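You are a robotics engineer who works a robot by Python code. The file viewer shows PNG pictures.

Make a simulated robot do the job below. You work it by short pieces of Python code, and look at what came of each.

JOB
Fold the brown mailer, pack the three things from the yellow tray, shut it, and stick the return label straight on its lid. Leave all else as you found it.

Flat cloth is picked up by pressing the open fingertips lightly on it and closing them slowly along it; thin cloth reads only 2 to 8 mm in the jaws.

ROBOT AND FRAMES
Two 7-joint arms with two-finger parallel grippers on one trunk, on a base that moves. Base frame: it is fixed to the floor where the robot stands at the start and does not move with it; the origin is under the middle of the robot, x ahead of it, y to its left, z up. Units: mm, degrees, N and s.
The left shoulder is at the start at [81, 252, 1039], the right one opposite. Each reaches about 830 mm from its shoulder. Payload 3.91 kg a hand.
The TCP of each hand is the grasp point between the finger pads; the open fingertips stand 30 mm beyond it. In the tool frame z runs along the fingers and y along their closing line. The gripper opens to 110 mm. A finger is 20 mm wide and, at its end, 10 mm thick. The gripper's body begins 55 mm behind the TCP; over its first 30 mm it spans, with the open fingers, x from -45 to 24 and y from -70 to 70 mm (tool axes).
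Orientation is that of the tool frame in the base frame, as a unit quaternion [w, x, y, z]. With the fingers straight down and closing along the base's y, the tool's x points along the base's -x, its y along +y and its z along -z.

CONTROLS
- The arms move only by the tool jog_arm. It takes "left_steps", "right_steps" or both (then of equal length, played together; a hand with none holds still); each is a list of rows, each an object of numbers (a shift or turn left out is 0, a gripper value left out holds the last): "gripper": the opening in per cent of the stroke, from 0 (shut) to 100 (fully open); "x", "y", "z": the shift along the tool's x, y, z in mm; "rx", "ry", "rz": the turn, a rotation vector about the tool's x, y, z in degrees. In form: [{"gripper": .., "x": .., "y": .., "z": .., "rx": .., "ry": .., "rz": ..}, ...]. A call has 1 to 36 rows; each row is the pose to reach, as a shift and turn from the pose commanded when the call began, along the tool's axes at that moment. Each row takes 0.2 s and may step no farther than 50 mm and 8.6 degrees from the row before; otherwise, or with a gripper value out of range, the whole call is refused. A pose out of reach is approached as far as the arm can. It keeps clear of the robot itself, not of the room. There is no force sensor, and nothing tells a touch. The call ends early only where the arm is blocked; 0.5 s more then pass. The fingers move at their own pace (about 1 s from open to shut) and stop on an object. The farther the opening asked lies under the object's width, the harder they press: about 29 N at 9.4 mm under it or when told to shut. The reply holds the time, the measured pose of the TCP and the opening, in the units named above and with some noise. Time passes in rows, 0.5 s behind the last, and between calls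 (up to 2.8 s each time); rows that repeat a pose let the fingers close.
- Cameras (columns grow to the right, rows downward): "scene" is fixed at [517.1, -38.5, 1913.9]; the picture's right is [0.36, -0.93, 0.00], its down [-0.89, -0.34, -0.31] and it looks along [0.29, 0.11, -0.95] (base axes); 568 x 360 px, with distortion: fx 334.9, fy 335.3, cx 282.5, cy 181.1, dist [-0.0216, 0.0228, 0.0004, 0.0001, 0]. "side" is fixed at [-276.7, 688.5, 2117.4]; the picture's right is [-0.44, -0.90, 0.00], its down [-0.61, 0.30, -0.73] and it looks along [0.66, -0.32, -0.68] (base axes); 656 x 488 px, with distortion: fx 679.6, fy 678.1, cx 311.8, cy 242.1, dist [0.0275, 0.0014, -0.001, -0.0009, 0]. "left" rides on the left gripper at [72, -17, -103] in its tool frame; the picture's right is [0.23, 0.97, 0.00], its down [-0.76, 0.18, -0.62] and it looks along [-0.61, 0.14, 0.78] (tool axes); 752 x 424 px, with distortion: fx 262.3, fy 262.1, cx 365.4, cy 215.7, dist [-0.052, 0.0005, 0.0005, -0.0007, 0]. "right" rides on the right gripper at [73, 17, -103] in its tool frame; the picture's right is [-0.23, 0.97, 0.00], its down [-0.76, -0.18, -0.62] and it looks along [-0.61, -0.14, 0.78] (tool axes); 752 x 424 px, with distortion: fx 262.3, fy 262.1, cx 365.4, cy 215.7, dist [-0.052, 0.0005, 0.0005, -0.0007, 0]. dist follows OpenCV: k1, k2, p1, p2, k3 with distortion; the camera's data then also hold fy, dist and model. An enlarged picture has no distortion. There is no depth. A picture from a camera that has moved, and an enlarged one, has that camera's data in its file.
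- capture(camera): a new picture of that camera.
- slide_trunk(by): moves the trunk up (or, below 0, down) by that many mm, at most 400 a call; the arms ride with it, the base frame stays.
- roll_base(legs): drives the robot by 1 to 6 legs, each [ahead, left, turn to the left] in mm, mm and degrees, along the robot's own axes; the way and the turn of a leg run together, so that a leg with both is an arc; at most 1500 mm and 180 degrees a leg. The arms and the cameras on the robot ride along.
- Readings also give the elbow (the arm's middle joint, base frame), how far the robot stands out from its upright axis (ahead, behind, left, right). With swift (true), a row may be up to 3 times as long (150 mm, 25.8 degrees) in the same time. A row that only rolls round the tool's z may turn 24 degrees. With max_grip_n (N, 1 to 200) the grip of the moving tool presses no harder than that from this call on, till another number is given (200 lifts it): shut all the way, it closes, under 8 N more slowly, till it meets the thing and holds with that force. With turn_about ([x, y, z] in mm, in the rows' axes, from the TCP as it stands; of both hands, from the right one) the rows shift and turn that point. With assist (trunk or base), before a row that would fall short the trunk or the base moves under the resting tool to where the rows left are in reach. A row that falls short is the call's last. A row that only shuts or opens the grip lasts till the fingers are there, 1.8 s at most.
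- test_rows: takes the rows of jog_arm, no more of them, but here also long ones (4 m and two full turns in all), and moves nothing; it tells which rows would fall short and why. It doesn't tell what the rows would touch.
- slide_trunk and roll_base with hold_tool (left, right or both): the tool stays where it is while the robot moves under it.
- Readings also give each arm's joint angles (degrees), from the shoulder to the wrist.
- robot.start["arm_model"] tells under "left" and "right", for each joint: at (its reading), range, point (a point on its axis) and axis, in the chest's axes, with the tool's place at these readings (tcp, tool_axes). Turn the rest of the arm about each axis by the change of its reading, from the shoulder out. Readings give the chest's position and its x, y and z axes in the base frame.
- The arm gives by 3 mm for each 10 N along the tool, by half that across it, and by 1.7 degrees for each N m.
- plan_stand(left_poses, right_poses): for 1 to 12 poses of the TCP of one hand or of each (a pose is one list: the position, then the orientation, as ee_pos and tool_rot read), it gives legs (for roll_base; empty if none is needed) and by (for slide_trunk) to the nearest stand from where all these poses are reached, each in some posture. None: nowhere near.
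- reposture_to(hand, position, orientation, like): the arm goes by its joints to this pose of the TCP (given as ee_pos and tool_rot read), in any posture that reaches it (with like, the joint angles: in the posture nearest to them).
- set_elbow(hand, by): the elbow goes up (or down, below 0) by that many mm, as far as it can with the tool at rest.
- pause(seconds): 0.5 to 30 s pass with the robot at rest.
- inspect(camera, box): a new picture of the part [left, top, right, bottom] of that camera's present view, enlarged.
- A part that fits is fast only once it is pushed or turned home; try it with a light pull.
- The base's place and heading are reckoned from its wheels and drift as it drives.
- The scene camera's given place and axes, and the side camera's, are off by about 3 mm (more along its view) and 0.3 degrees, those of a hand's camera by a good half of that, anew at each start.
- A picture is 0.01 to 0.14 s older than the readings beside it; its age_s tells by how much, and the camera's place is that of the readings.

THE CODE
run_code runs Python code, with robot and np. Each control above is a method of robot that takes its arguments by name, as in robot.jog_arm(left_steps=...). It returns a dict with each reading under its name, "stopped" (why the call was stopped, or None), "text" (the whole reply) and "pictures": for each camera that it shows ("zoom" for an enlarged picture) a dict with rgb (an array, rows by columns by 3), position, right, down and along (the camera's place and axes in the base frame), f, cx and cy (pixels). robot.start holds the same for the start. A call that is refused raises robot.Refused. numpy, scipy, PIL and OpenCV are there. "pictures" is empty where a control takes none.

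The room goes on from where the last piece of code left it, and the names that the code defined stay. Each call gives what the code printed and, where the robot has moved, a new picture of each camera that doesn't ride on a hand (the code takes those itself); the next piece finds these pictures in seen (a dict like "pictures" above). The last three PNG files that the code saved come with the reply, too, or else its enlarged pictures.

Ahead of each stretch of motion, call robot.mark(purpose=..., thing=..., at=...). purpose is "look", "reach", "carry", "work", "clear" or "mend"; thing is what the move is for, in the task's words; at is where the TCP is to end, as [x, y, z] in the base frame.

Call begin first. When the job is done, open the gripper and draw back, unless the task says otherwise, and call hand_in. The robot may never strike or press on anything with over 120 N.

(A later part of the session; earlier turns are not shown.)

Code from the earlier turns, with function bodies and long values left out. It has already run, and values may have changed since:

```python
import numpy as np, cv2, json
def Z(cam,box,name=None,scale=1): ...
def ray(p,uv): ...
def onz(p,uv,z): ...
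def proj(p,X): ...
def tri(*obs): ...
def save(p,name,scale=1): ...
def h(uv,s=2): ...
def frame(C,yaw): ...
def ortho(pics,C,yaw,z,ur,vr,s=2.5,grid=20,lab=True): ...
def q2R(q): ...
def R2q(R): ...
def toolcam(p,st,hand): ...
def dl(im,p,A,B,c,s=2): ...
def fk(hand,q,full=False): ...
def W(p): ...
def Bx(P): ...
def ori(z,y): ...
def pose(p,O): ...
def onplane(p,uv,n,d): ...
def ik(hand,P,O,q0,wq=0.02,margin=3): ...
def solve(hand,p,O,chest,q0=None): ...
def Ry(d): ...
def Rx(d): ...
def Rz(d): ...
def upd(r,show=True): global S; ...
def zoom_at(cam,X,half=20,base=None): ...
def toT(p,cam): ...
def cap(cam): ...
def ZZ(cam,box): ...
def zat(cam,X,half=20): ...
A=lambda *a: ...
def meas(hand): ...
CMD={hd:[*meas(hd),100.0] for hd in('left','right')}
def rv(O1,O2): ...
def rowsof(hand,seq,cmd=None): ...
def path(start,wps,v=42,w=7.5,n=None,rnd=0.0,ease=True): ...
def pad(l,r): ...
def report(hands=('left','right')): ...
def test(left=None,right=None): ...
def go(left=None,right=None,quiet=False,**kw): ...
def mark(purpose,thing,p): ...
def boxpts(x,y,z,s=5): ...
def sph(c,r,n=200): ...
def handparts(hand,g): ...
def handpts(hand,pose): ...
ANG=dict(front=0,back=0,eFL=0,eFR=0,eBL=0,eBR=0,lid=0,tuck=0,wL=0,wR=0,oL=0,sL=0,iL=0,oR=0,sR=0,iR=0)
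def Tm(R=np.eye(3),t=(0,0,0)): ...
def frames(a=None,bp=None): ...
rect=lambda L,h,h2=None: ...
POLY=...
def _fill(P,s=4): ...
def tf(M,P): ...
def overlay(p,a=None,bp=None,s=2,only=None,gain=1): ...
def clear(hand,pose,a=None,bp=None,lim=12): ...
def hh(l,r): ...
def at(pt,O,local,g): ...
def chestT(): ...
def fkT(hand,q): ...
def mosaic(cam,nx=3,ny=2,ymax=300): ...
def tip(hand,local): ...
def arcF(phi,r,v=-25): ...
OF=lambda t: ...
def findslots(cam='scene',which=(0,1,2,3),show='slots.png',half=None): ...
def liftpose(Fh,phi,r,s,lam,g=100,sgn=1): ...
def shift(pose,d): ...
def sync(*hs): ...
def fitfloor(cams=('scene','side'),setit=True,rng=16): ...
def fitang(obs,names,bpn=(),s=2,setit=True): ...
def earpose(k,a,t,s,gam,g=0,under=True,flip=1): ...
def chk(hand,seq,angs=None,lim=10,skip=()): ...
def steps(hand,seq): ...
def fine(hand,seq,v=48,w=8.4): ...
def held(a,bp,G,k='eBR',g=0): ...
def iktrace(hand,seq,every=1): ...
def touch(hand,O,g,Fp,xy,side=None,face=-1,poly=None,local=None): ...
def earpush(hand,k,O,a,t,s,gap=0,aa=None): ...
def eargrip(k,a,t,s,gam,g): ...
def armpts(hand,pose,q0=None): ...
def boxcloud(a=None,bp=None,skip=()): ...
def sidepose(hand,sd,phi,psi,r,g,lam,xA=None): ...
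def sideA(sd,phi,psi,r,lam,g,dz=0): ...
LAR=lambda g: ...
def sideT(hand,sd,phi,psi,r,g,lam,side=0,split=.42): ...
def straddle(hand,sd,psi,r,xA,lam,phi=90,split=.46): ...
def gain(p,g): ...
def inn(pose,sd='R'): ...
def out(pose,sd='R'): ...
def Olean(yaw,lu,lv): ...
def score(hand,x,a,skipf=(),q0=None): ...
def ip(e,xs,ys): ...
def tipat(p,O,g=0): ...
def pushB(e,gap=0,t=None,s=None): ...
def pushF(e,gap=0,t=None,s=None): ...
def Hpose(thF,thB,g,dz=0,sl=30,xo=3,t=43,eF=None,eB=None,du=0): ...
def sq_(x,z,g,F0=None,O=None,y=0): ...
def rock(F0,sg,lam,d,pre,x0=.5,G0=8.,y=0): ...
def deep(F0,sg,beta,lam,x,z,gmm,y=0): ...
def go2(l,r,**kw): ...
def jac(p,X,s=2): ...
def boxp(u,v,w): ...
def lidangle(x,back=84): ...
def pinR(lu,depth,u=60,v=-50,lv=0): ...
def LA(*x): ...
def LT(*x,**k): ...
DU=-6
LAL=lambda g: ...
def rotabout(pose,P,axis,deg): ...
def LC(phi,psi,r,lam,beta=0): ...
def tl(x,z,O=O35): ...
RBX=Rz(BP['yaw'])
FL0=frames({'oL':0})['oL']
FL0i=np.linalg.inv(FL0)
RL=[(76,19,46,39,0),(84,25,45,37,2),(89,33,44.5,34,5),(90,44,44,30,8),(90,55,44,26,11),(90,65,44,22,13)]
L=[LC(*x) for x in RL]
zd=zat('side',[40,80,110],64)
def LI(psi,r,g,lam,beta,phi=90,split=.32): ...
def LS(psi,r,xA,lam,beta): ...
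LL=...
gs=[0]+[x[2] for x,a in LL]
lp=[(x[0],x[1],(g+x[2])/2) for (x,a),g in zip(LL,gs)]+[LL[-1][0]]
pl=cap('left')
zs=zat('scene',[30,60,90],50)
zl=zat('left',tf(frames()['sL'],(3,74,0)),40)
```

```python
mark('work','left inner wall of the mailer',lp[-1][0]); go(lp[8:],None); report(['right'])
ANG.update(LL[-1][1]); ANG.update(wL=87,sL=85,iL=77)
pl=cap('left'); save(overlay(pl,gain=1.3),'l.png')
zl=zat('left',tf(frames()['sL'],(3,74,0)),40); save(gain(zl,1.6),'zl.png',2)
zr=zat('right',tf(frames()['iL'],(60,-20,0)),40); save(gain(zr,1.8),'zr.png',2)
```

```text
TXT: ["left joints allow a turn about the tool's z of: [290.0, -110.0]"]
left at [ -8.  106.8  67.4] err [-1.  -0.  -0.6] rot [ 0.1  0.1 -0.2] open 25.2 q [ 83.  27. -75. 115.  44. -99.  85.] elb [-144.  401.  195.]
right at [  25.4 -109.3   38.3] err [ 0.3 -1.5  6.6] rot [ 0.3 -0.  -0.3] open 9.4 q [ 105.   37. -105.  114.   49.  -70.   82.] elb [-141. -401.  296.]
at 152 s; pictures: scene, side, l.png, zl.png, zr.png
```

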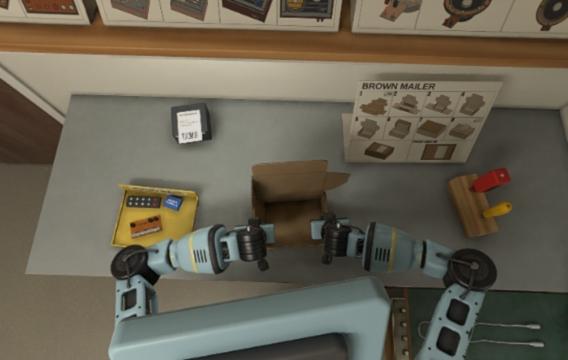

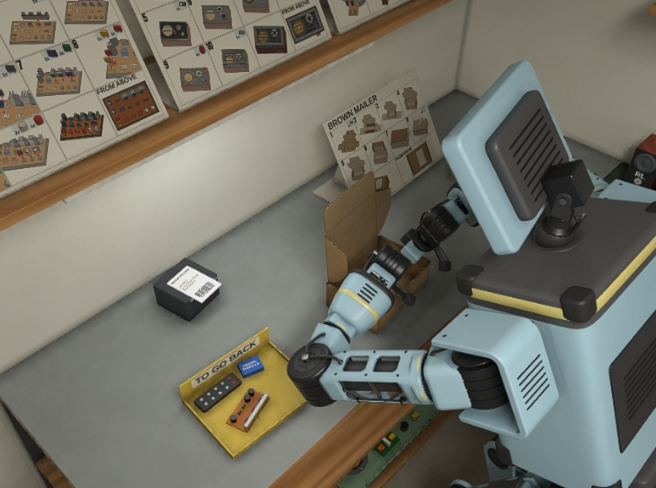

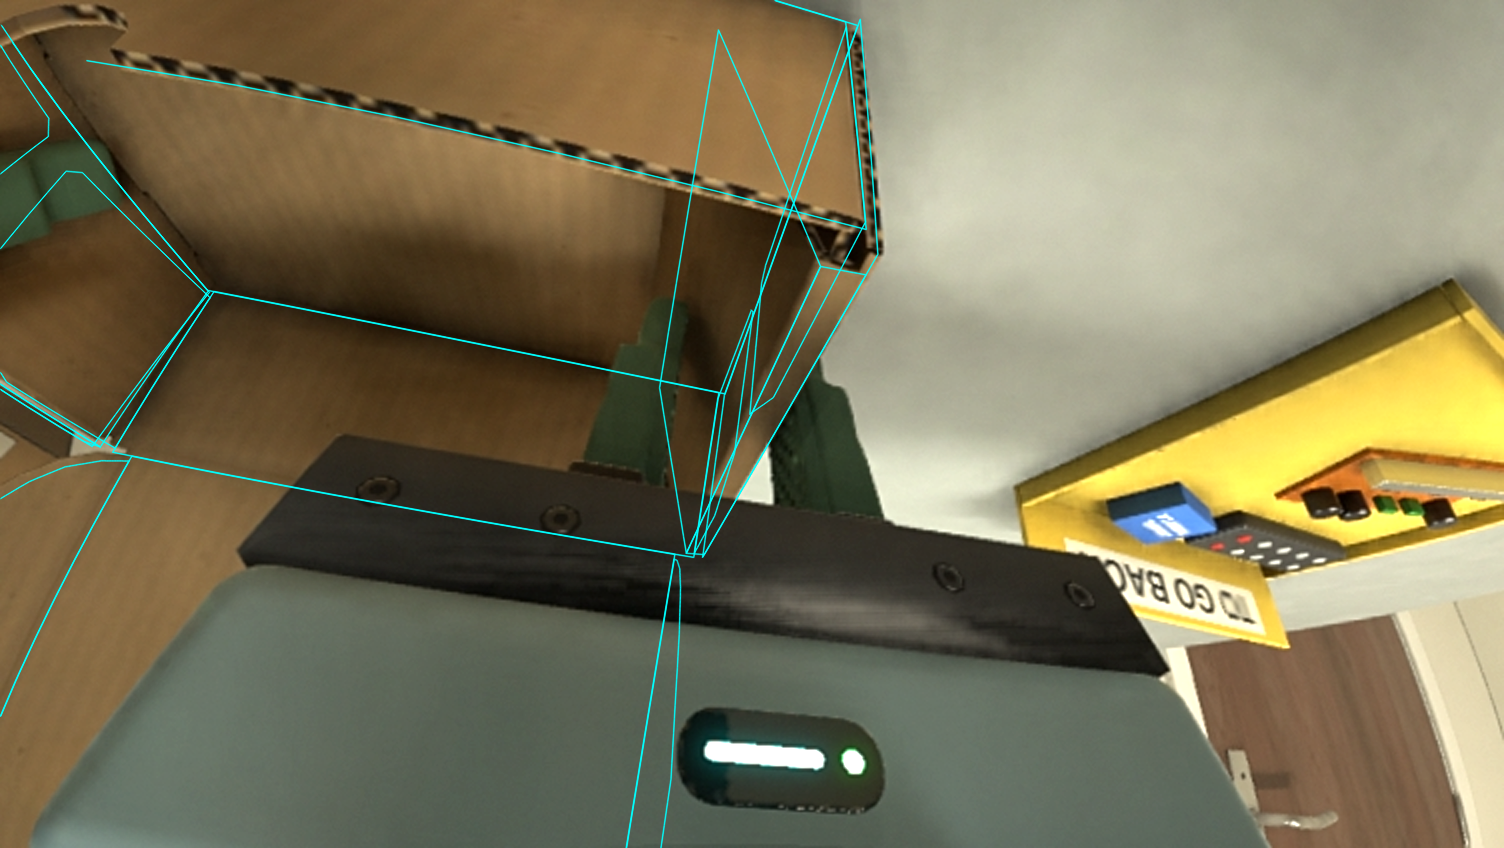

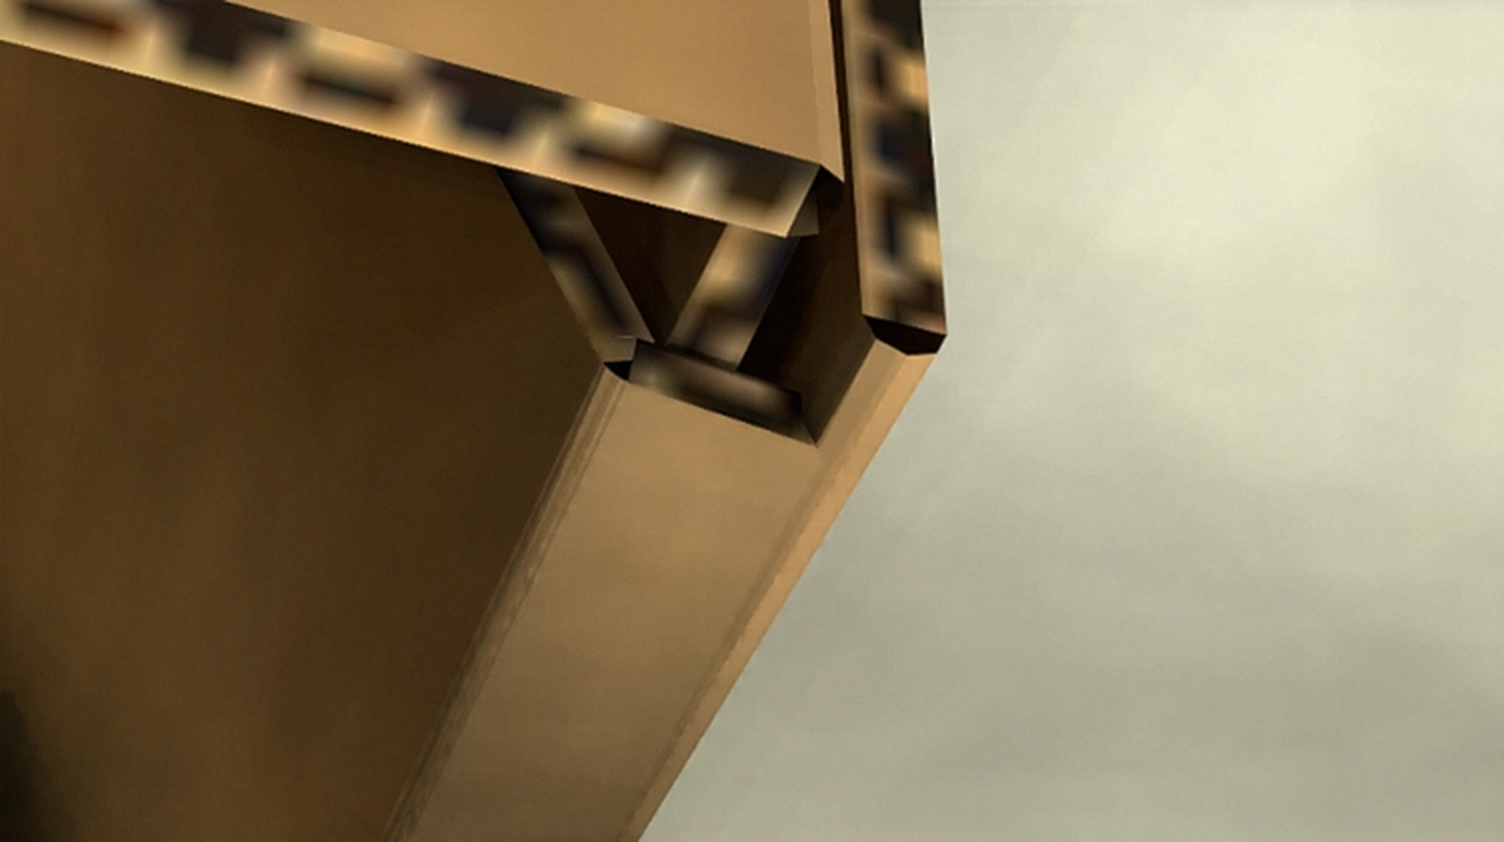

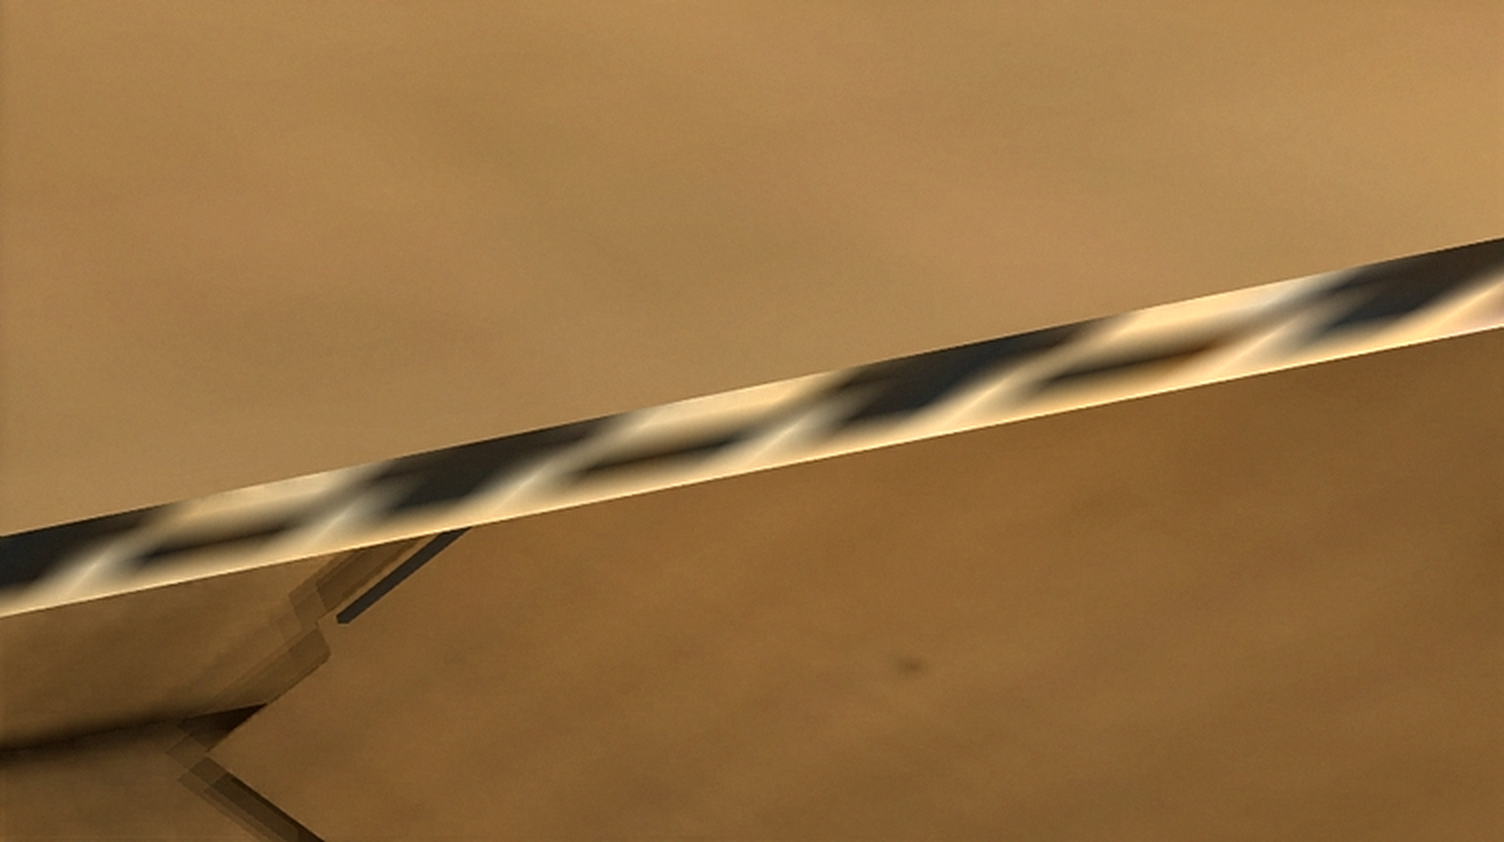

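```python
report()
pl=cap('left'); save(overlay(pl,s=2,gain=1.3),'a.png')
z=zat('scene',boxp(0,60,60),45); save(z,'b.png',1)
z=zat('side',boxp(0,60,60),55); save(z,'c.png',1)
print(tf(FL0i,inn(CMD['left'],'L')),tf(FL0i,out(CMD['left'],'L')))
import linecache
ks=sorted([k for k in linecache.cache if k.startswith('code')],key=lambda s:int(s[4:]))
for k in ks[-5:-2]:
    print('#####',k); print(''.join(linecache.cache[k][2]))
```

```text
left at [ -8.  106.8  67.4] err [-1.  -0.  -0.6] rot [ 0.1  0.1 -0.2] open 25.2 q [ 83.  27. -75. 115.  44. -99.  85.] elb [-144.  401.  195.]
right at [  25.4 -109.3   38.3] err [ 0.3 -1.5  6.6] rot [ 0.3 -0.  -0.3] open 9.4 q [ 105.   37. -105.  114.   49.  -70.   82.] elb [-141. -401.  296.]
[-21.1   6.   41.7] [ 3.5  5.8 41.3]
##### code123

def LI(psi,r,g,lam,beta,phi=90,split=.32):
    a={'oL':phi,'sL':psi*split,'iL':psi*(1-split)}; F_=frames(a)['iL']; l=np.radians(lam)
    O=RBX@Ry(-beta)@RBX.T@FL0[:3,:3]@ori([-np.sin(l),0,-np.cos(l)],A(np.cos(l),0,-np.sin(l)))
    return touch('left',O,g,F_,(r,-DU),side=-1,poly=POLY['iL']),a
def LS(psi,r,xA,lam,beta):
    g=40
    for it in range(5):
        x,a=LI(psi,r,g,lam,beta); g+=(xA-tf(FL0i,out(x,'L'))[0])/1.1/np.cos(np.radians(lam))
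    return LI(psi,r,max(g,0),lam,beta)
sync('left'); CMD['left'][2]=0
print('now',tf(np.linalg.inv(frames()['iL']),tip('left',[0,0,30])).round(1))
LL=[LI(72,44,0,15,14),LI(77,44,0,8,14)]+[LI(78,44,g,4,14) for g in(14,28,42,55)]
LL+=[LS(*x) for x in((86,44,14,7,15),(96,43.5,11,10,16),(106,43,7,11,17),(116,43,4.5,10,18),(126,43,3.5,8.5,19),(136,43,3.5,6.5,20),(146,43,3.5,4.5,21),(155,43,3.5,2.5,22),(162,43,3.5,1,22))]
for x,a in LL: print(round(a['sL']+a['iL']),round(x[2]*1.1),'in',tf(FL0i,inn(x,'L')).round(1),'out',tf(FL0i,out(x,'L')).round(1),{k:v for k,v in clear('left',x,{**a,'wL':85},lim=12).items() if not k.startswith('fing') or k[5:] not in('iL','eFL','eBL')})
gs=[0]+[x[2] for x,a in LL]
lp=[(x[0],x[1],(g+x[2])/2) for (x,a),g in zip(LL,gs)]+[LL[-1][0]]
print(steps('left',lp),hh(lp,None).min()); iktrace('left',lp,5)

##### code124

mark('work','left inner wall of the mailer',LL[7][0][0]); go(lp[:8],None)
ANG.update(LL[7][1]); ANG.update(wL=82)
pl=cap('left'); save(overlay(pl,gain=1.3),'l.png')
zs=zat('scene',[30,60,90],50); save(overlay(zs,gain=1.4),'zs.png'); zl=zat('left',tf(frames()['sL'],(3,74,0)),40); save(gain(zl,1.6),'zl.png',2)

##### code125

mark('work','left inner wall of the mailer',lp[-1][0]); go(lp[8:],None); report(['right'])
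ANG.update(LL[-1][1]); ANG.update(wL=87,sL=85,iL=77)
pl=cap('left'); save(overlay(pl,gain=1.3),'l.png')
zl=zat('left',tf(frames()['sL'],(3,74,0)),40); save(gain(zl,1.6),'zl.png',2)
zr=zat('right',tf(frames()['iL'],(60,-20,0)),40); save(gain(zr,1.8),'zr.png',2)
at 152 s; pictures: a.png, b.png, c.png
```

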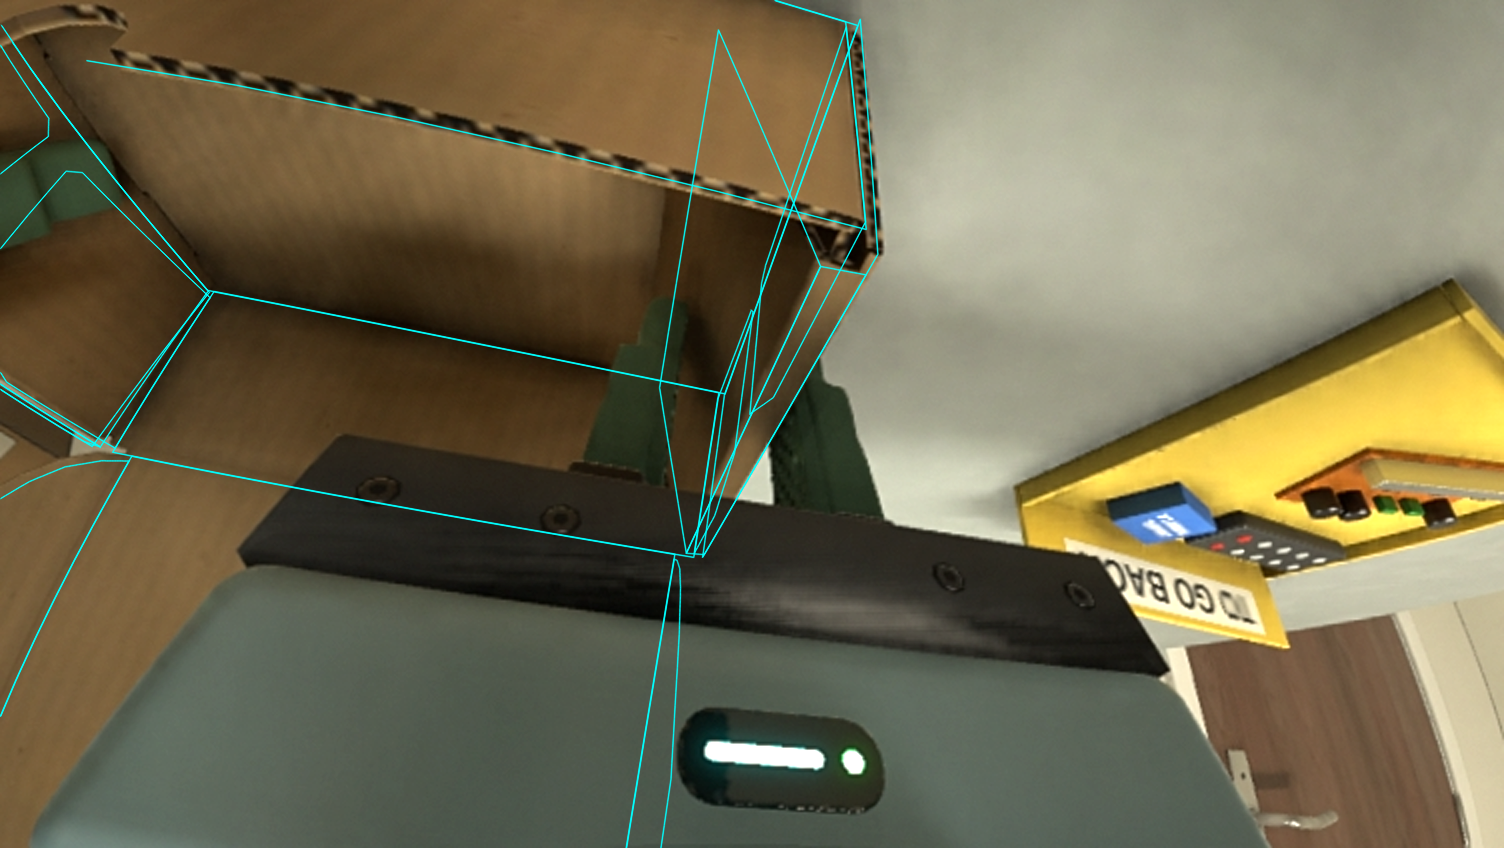

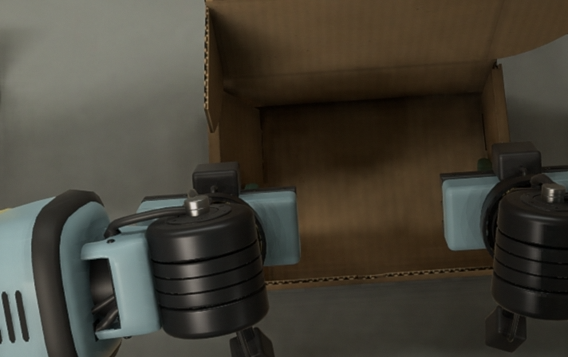

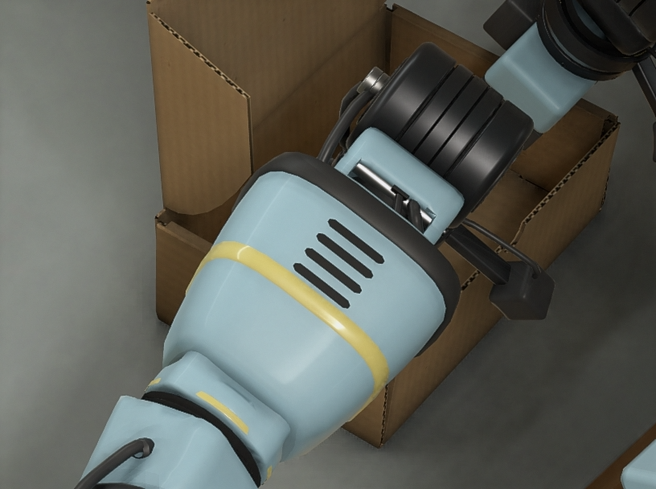

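```python
m=meas('left'); print('tip',tf(FL0i,m[0]+m[1]@A(0,0,30)).round(1))
seq=[deep(FL0,1,*x) for x in((23,.5,-7,35,19,5),(24,.3,-5.3,28,15,3),(25.5,0,-4.2,22,12.5,1),(26,0,-3.9,18,0,0),(26,0,-3.9,17,0,0),(26,0,-3.9,16,0,0))]
print(steps('left',seq), rv(CMD['left'][1],seq[0][1]))
for x in seq+[deep(FL0,1,26,1.2,-3.2,11,0,0)]: print(tf(FL0i,inn(x,'L')).round(1),tf(FL0i,out(x,'L')).round(1),{k:v for k,v in clear('left',x,{'sL':85,'iL':92},lim=14).items() if not k.startswith('fing')})
print(hh(seq,None).min()); iktrace('left',seq,2)
```

```text
tip [-8.8  6.9 40.8]
('max step', np.float64(7.6), np.float64(1.8)) [-1.5 -1.   0. ]
[-16.5   5.   34.9] [ 2.5  5.  35.1] {}
[-12.8   3.   28. ] [ 2.2  3.  28. ] {'body:eFL': 13.9, 'body:oL': 9.8, 'body:sL': 9.8, 'body:iL': 10.9}
[-10.5   1.   22. ] [ 2.  1. 22.] {'body:eFL': 7.8, 'body:oL': 3.3, 'body:sL': 3.3, 'body:iL': 4.0}
[-3.9 -0.  18. ] [-3.9 -0.  18. ] {'body:eFL': 1.9, 'body:oL': 2.5, 'body:sL': 2.0, 'body:iL': 3.1}
[-3.9 -0.  17. ] [-3.9 -0.  17. ] {'body:eFL': 1.2, 'body:oL': 2.5, 'body:sL': 2.0, 'body:iL': 3.1}
[-3.9 -0.  16. ] [-3.9 -0.  16. ] {'body:eFL': 1.1, 'body:oL': 2.6, 'body:sL': 1.3, 'body:iL': 3.1}
[-3.2 -0.  11. ] [-3.2 -0.  11. ] {'body:eFL': 2.0, 'body:oL': 1.6, 'body:sL': 0.9, 'body:iL': 2.1}
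111.0
   0 [ 90.  27. -84. 115.  46. -95.  90.] 0.0 [-130.  403.  225.]
   2 [ 95.  28. -92. 115.  45. -89.  95.] 0.0 [-124.  408.  245.]
   4 [ 97.  28. -96. 115.  45. -87.  97.] 0.0 [-121.  407.  255.]
   5 [ 98.  28. -97. 115.  45. -86.  97.] 0.0 [-120.  407.  258.]
at 152 s; pictures: none, as the robot has not moved
```

```python
seq=[deep(FL0,1,*x) for x in((23,.5,-7,35,19,5),(24,.3,-5.3,28,15,3),(25.5,0,-4.2,22,12.5,1),(26,0,-3.9,18,0,0),(26,0,-3.9,16,0,0),(26,0,-3.9,13,0,0),(26,0,-3.9,9,0,0),(26,0,-3.9,5,0,0))]
mark('work','left inner wall of the mailer',seq[-1][0])
go(seq,None,max_grip_n=14); report(['right'])
m=meas('left'); print('tip',tf(FL0i,m[0]+m[1]@A(0,0,30)).round(1),'palm edge',tf(FL0i,m[0]+m[1]@A(24,0,-55)).round(1))
ANG.update(sL=84,iL=96); F=frames()
z5=zat('right',tf(F['iL'],(74,-40,0)),14); save(gain(z5,2),'z5.png',2)
pl=cap('left'); save(gain(pl,1.5),'l.png',2)
zb=zat('left',tf(F['sL'],(3,74,0)),30); save(gain(zb,2.0),'zb.png',2)
```

```text
TXT: ["left joints allow a turn about the tool's z of: [300.0, -140.0]"]
left at [ -4.4 106.7  43.5] err [-0.9 -4.9 12.8] rot [ 1.3 -0.9 -0.6] open 26.6 q [ 81.  27. -79. 115.  36. -95.  87.] elb [-149.  407.  186.]
right at [  25.3 -109.2   38.3] err [ 0.2 -1.4  6.6] rot [ 0.   0.  -0.2] open 9.3 q [ 105.   36. -105.  113.   49.  -69.   82.] elb [-141. -401.  296.]
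tip [-9.3  1.  18. ] palm edge [-7.7 60.8 82.9]
at 154 s; pictures: scene, side, z5.png, l.png, zb.png
```

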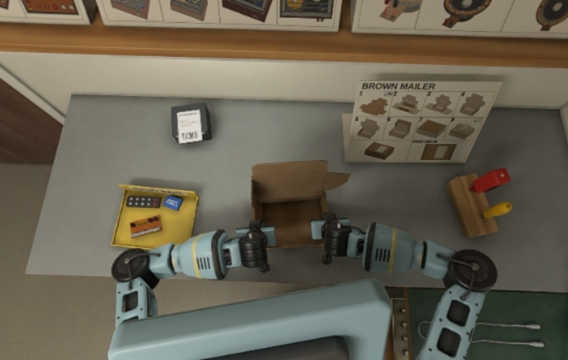

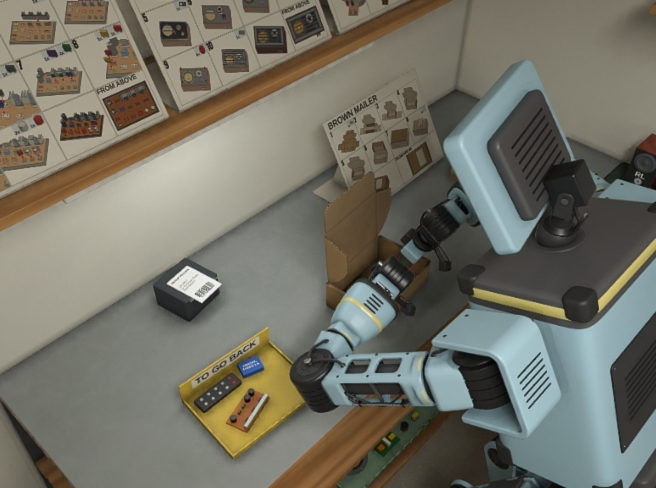

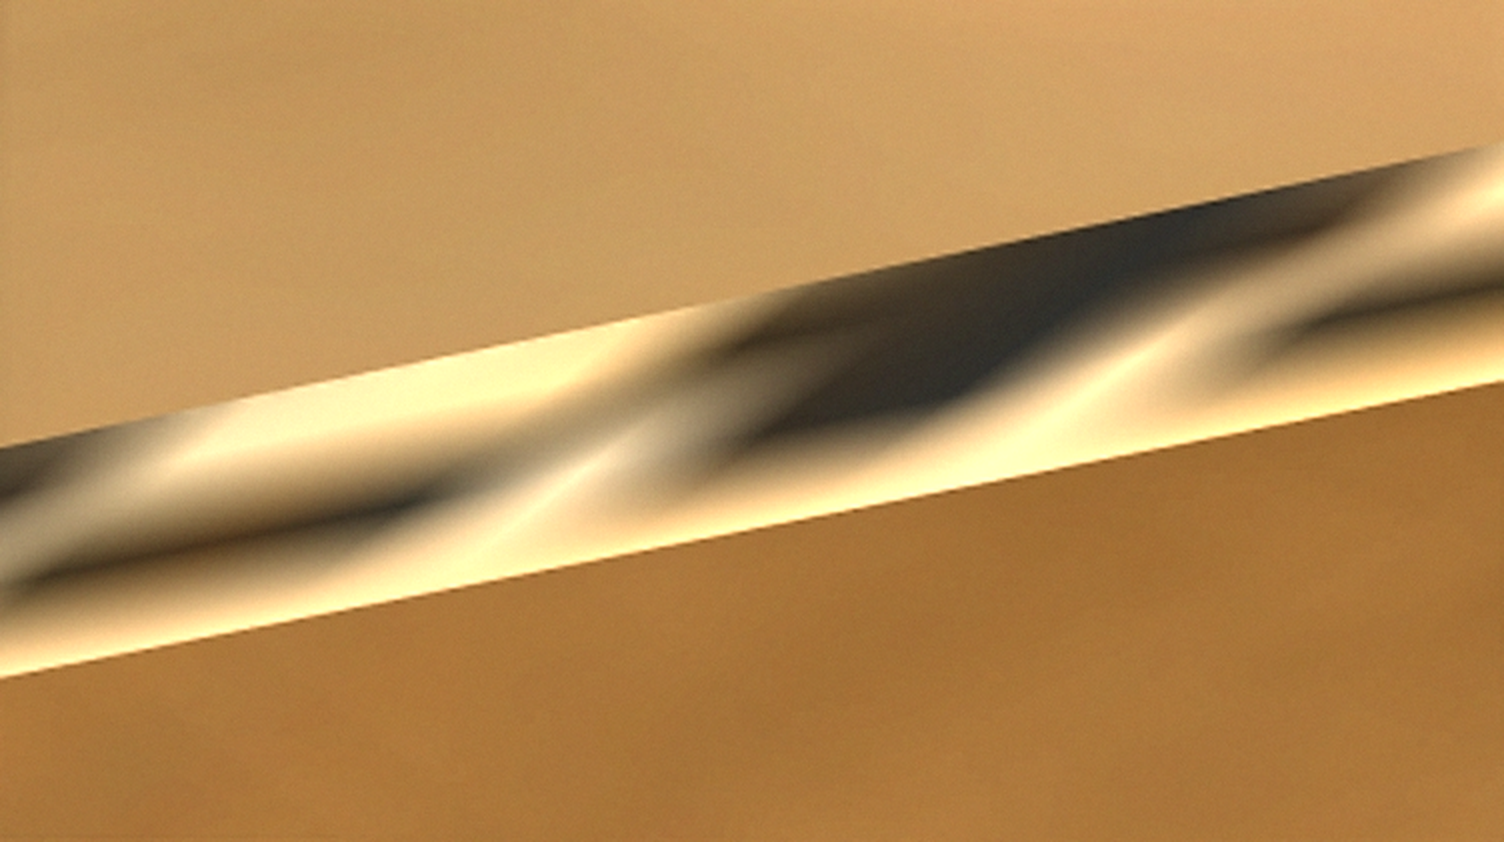

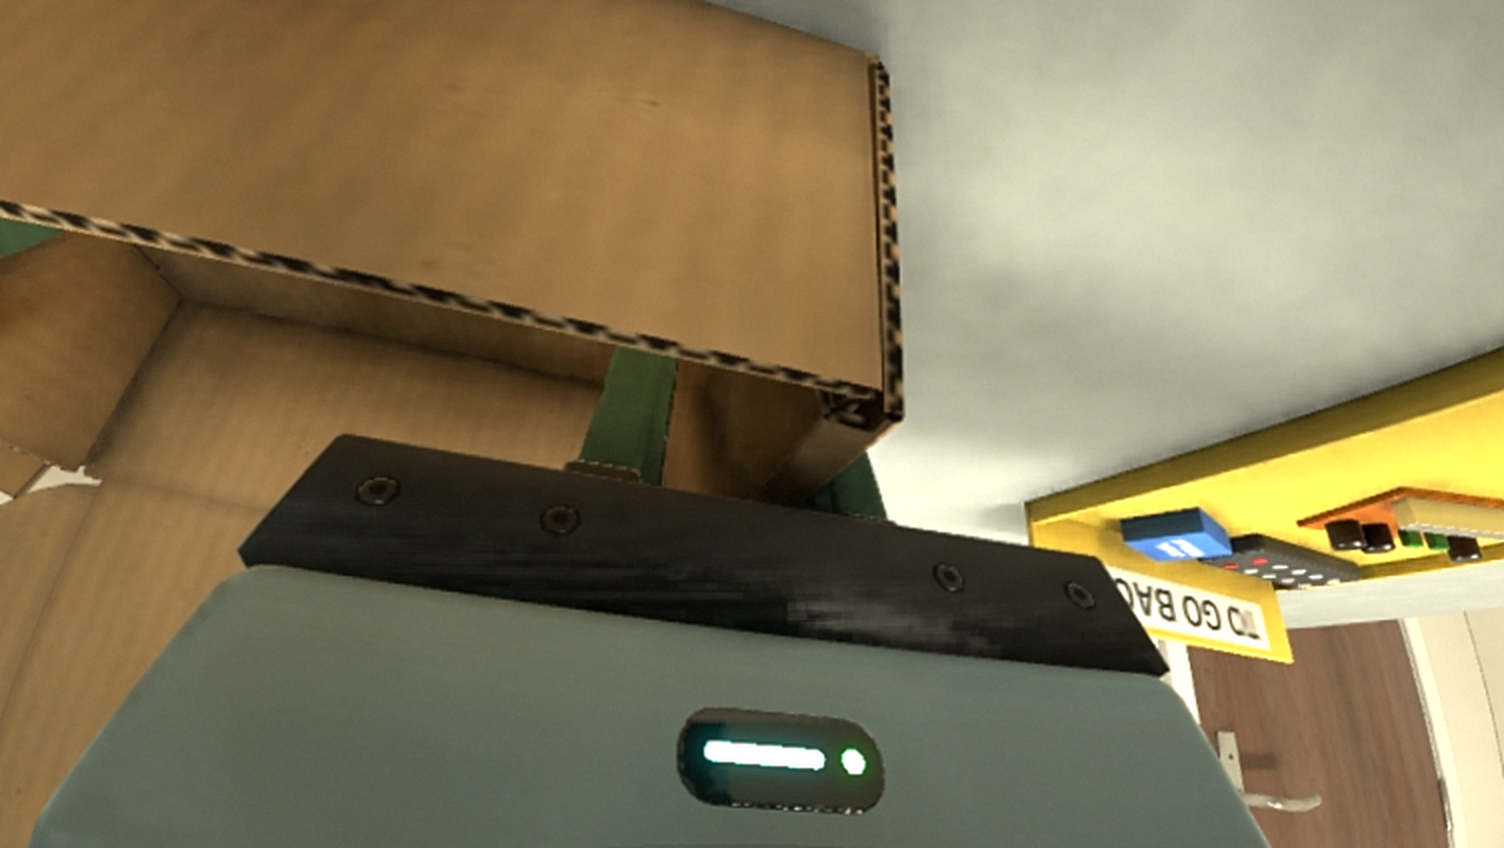

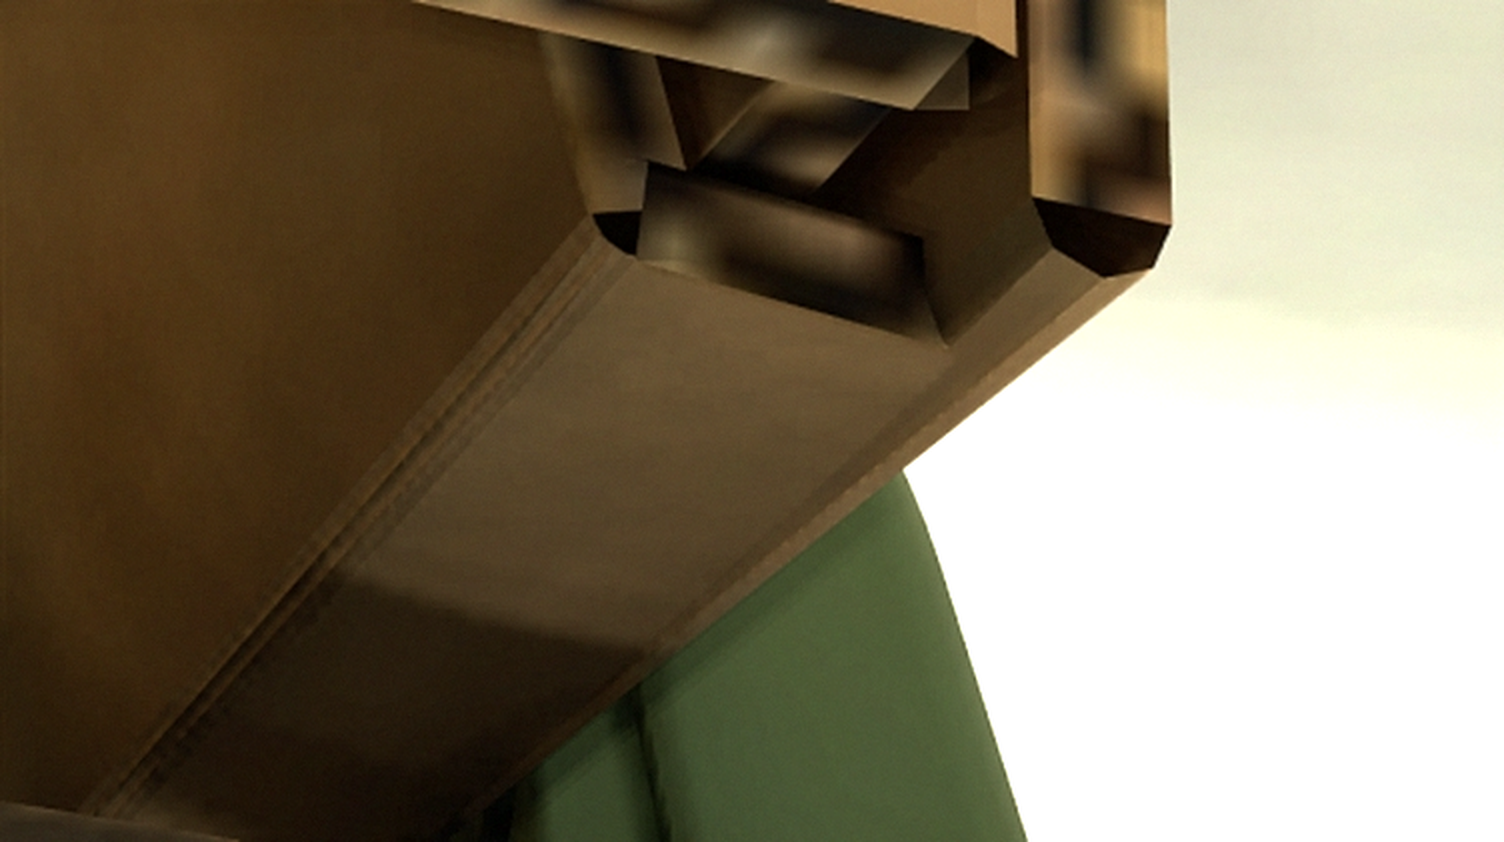

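```python
seq=[deep(FL0,1,*x) for x in((26,1,-5,13,0,0),(26,2,-5,19,0,0),(26,2.5,-4.5,21,0,0),(26,2.5,-4,21,0,0),(26,2.5,-3.5,21,0,0))]
mark('work','left inner wall of the mailer',seq[-1][0])
go(seq,None,max_grip_n=200); report(['right'])
m=meas('left'); print('tip',tf(FL0i,m[0]+m[1]@A(0,0,30)).round(1),'palm edge',tf(FL0i,m[0]+m[1]@A(24,0,-55)).round(1))
pl=cap('left'); save(gain(pl,1.5),'l.png',2)
zb=zat('left',tf(F['sL'],(3,74,0)),30); save(gain(zb,2.0),'zb.png',2)
z=zat('scene',boxp(0,70,40),32); save(gain(z,1.8),'b.png',2)
```

```text
TXT: ["left joints allow a turn about the tool's z of: [300.0, -140.0]"]
left at [ -5.8 112.5  46.7] err [-2.5  1.8  0. ] rot [ 1.4 -0.3 -0.1] open 8.9 q [ 82.  27. -79. 115.  36. -98.  86.] elb [-151.  403.  190.]
right at [  25.6 -110.    37.6] err [ 0.5 -2.2  5.9] rot [-0.  -0.1 -0.1] open 9.3 q [ 105.   37. -105.  113.   49.  -69.   82.] elb [-141. -402.  299.]
tip [-2.2  2.1 21.1] palm edge [-3.8 61.3 86.6]
at 155 s; pictures: scene, side, l.png, zb.png, b.png
```

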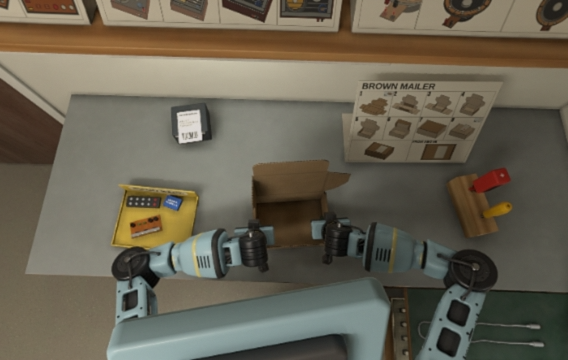

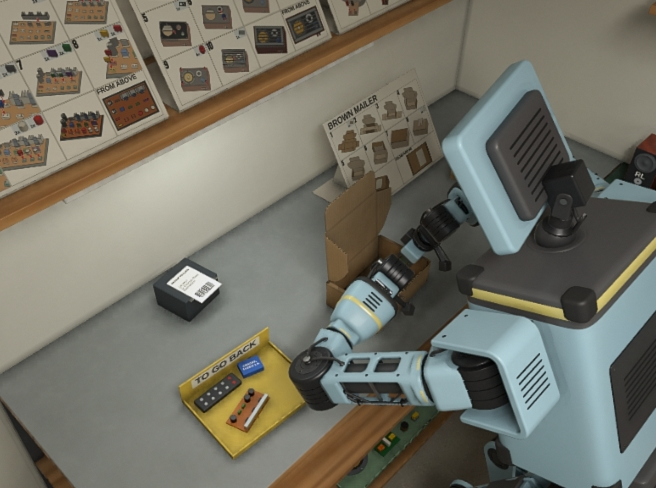

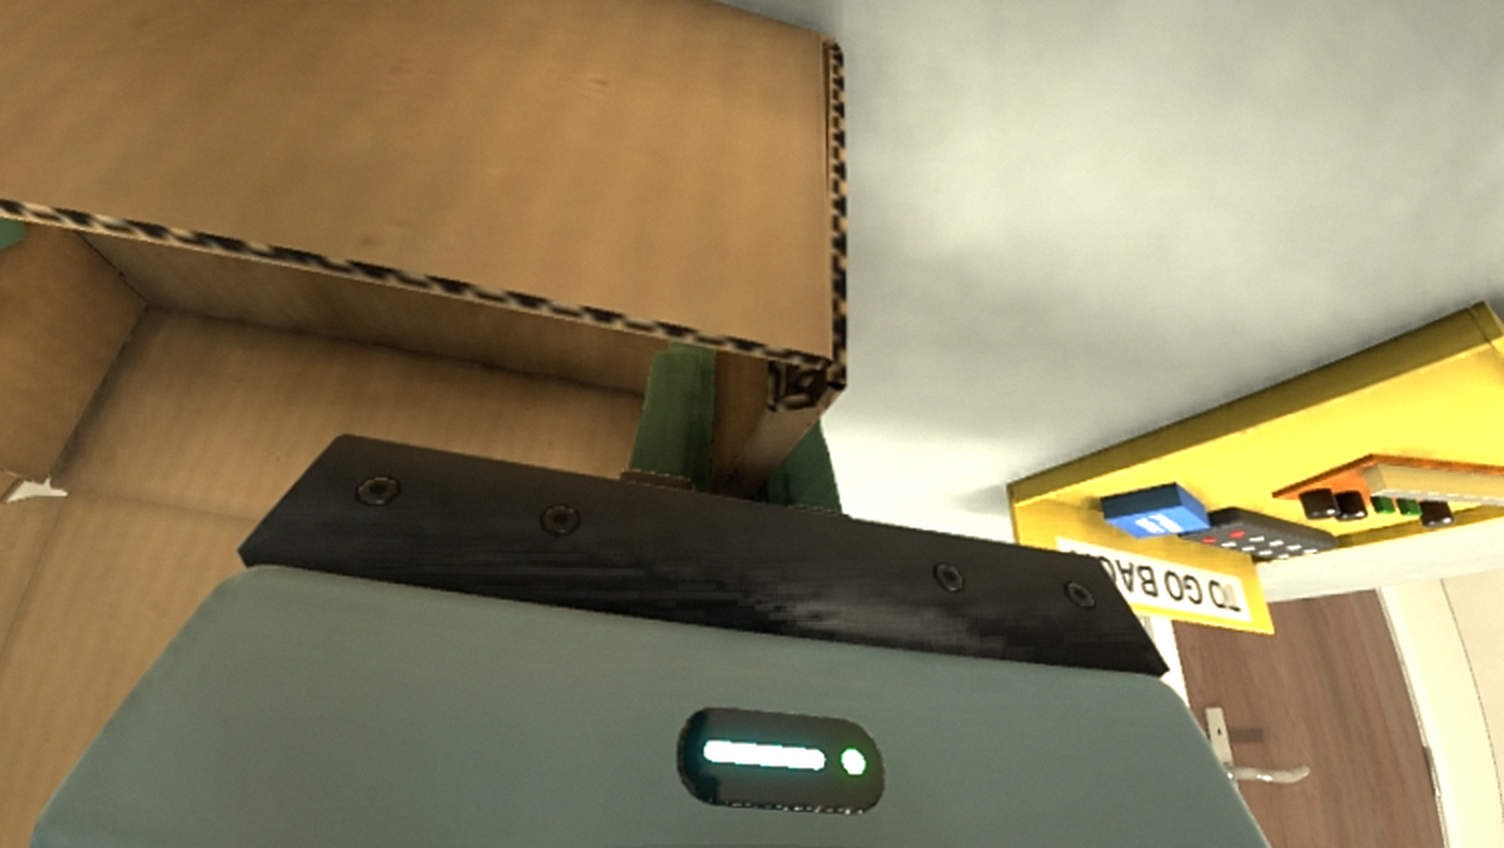

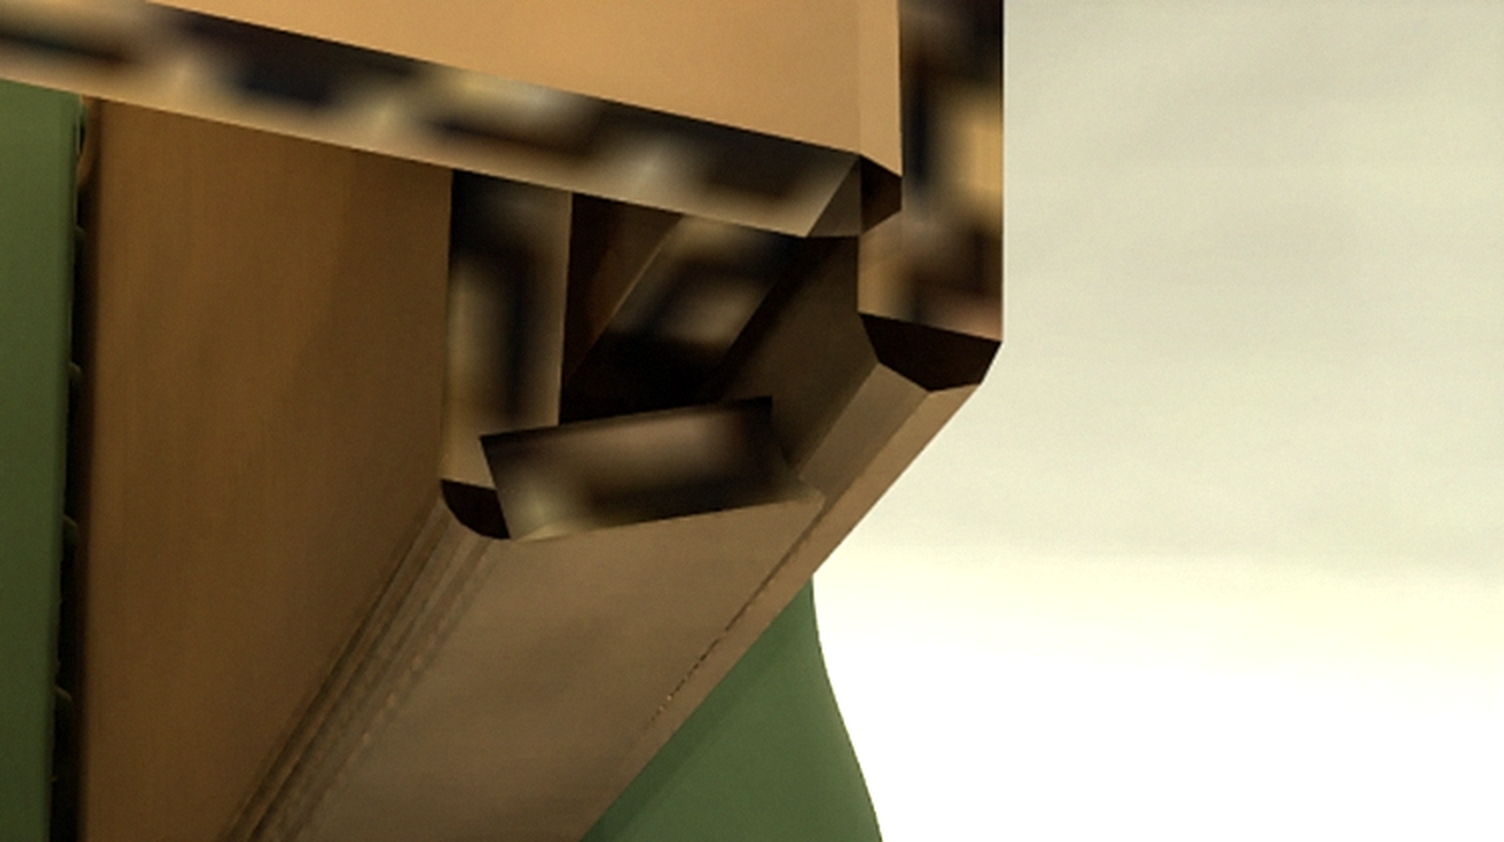

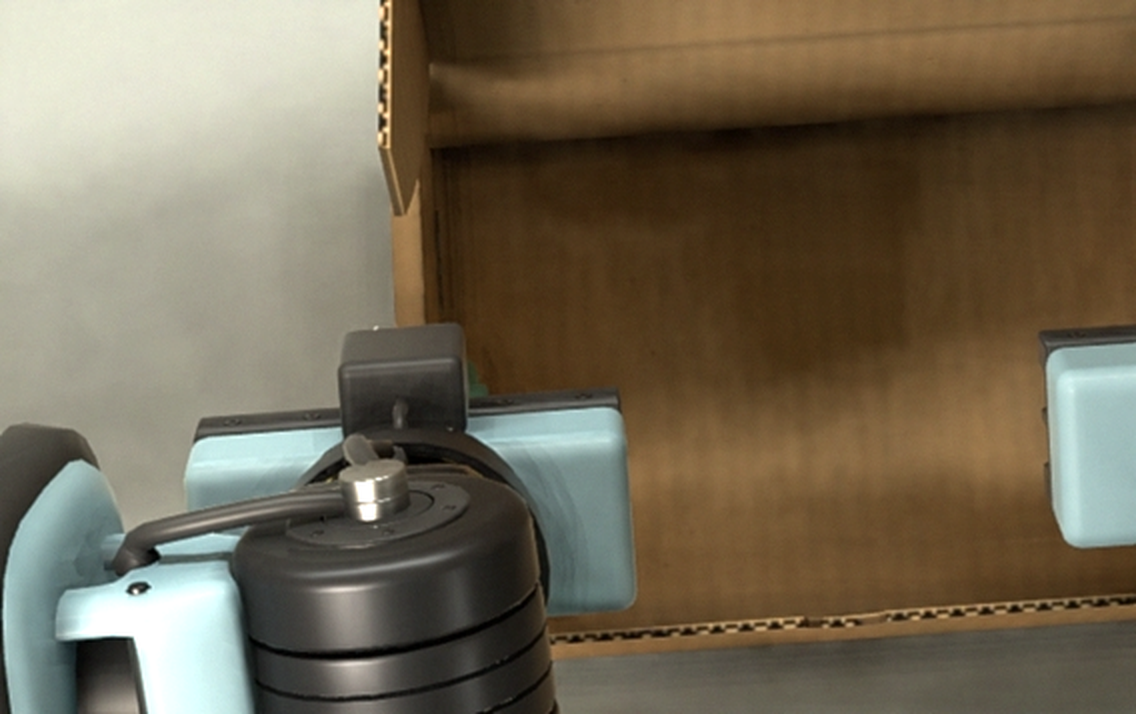

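```python
seq=[deep(FL0,1,26,1.2,-2.6,z,0,1) for z in(19,16,12,7,2,-2,-6,-9,-9)]
mark('work','left inner wall of the mailer',seq[-1][0])
go(seq,None,max_grip_n=6); report(['right'])
m=meas('left'); print('tip',tf(FL0i,m[0]+m[1]@A(0,0,30)).round(1),'palm edge',tf(FL0i,m[0]+m[1]@A(24,0,-55)).round(1))
zb=zat('left',tf(F['sL'],(3,74,0)),30); save(gain(zb,2.0),'zb.png',2)
z=zat('scene',boxp(0,70,40),32); save(gain(z,1.8),'b.png',2)
```

```text
TXT: ["left joints allow a turn about the tool's z of: [300.0, -140.0]"]
left at [ -6.7 112.8  32.9] err [-2.2  0.7 16.2] rot [ 0.6  1.7 -0. ] open 9.7 q [ 81.  27. -79. 113.  38. -95.  85.] elb [-150.  404.  182.]
right at [  25.4 -109.7   37.6] err [ 0.4 -1.9  5.9] rot [ 0.3 -0.  -0.2] open 9.4 q [ 105.   37. -105.  113.   49.  -69.   82.] elb [-139. -401.  296.]
tip [-2.   3.9  6.8] palm edge [-3.  60.8 74.4]
at 157 s; pictures: scene, side, zb.png, b.png
```

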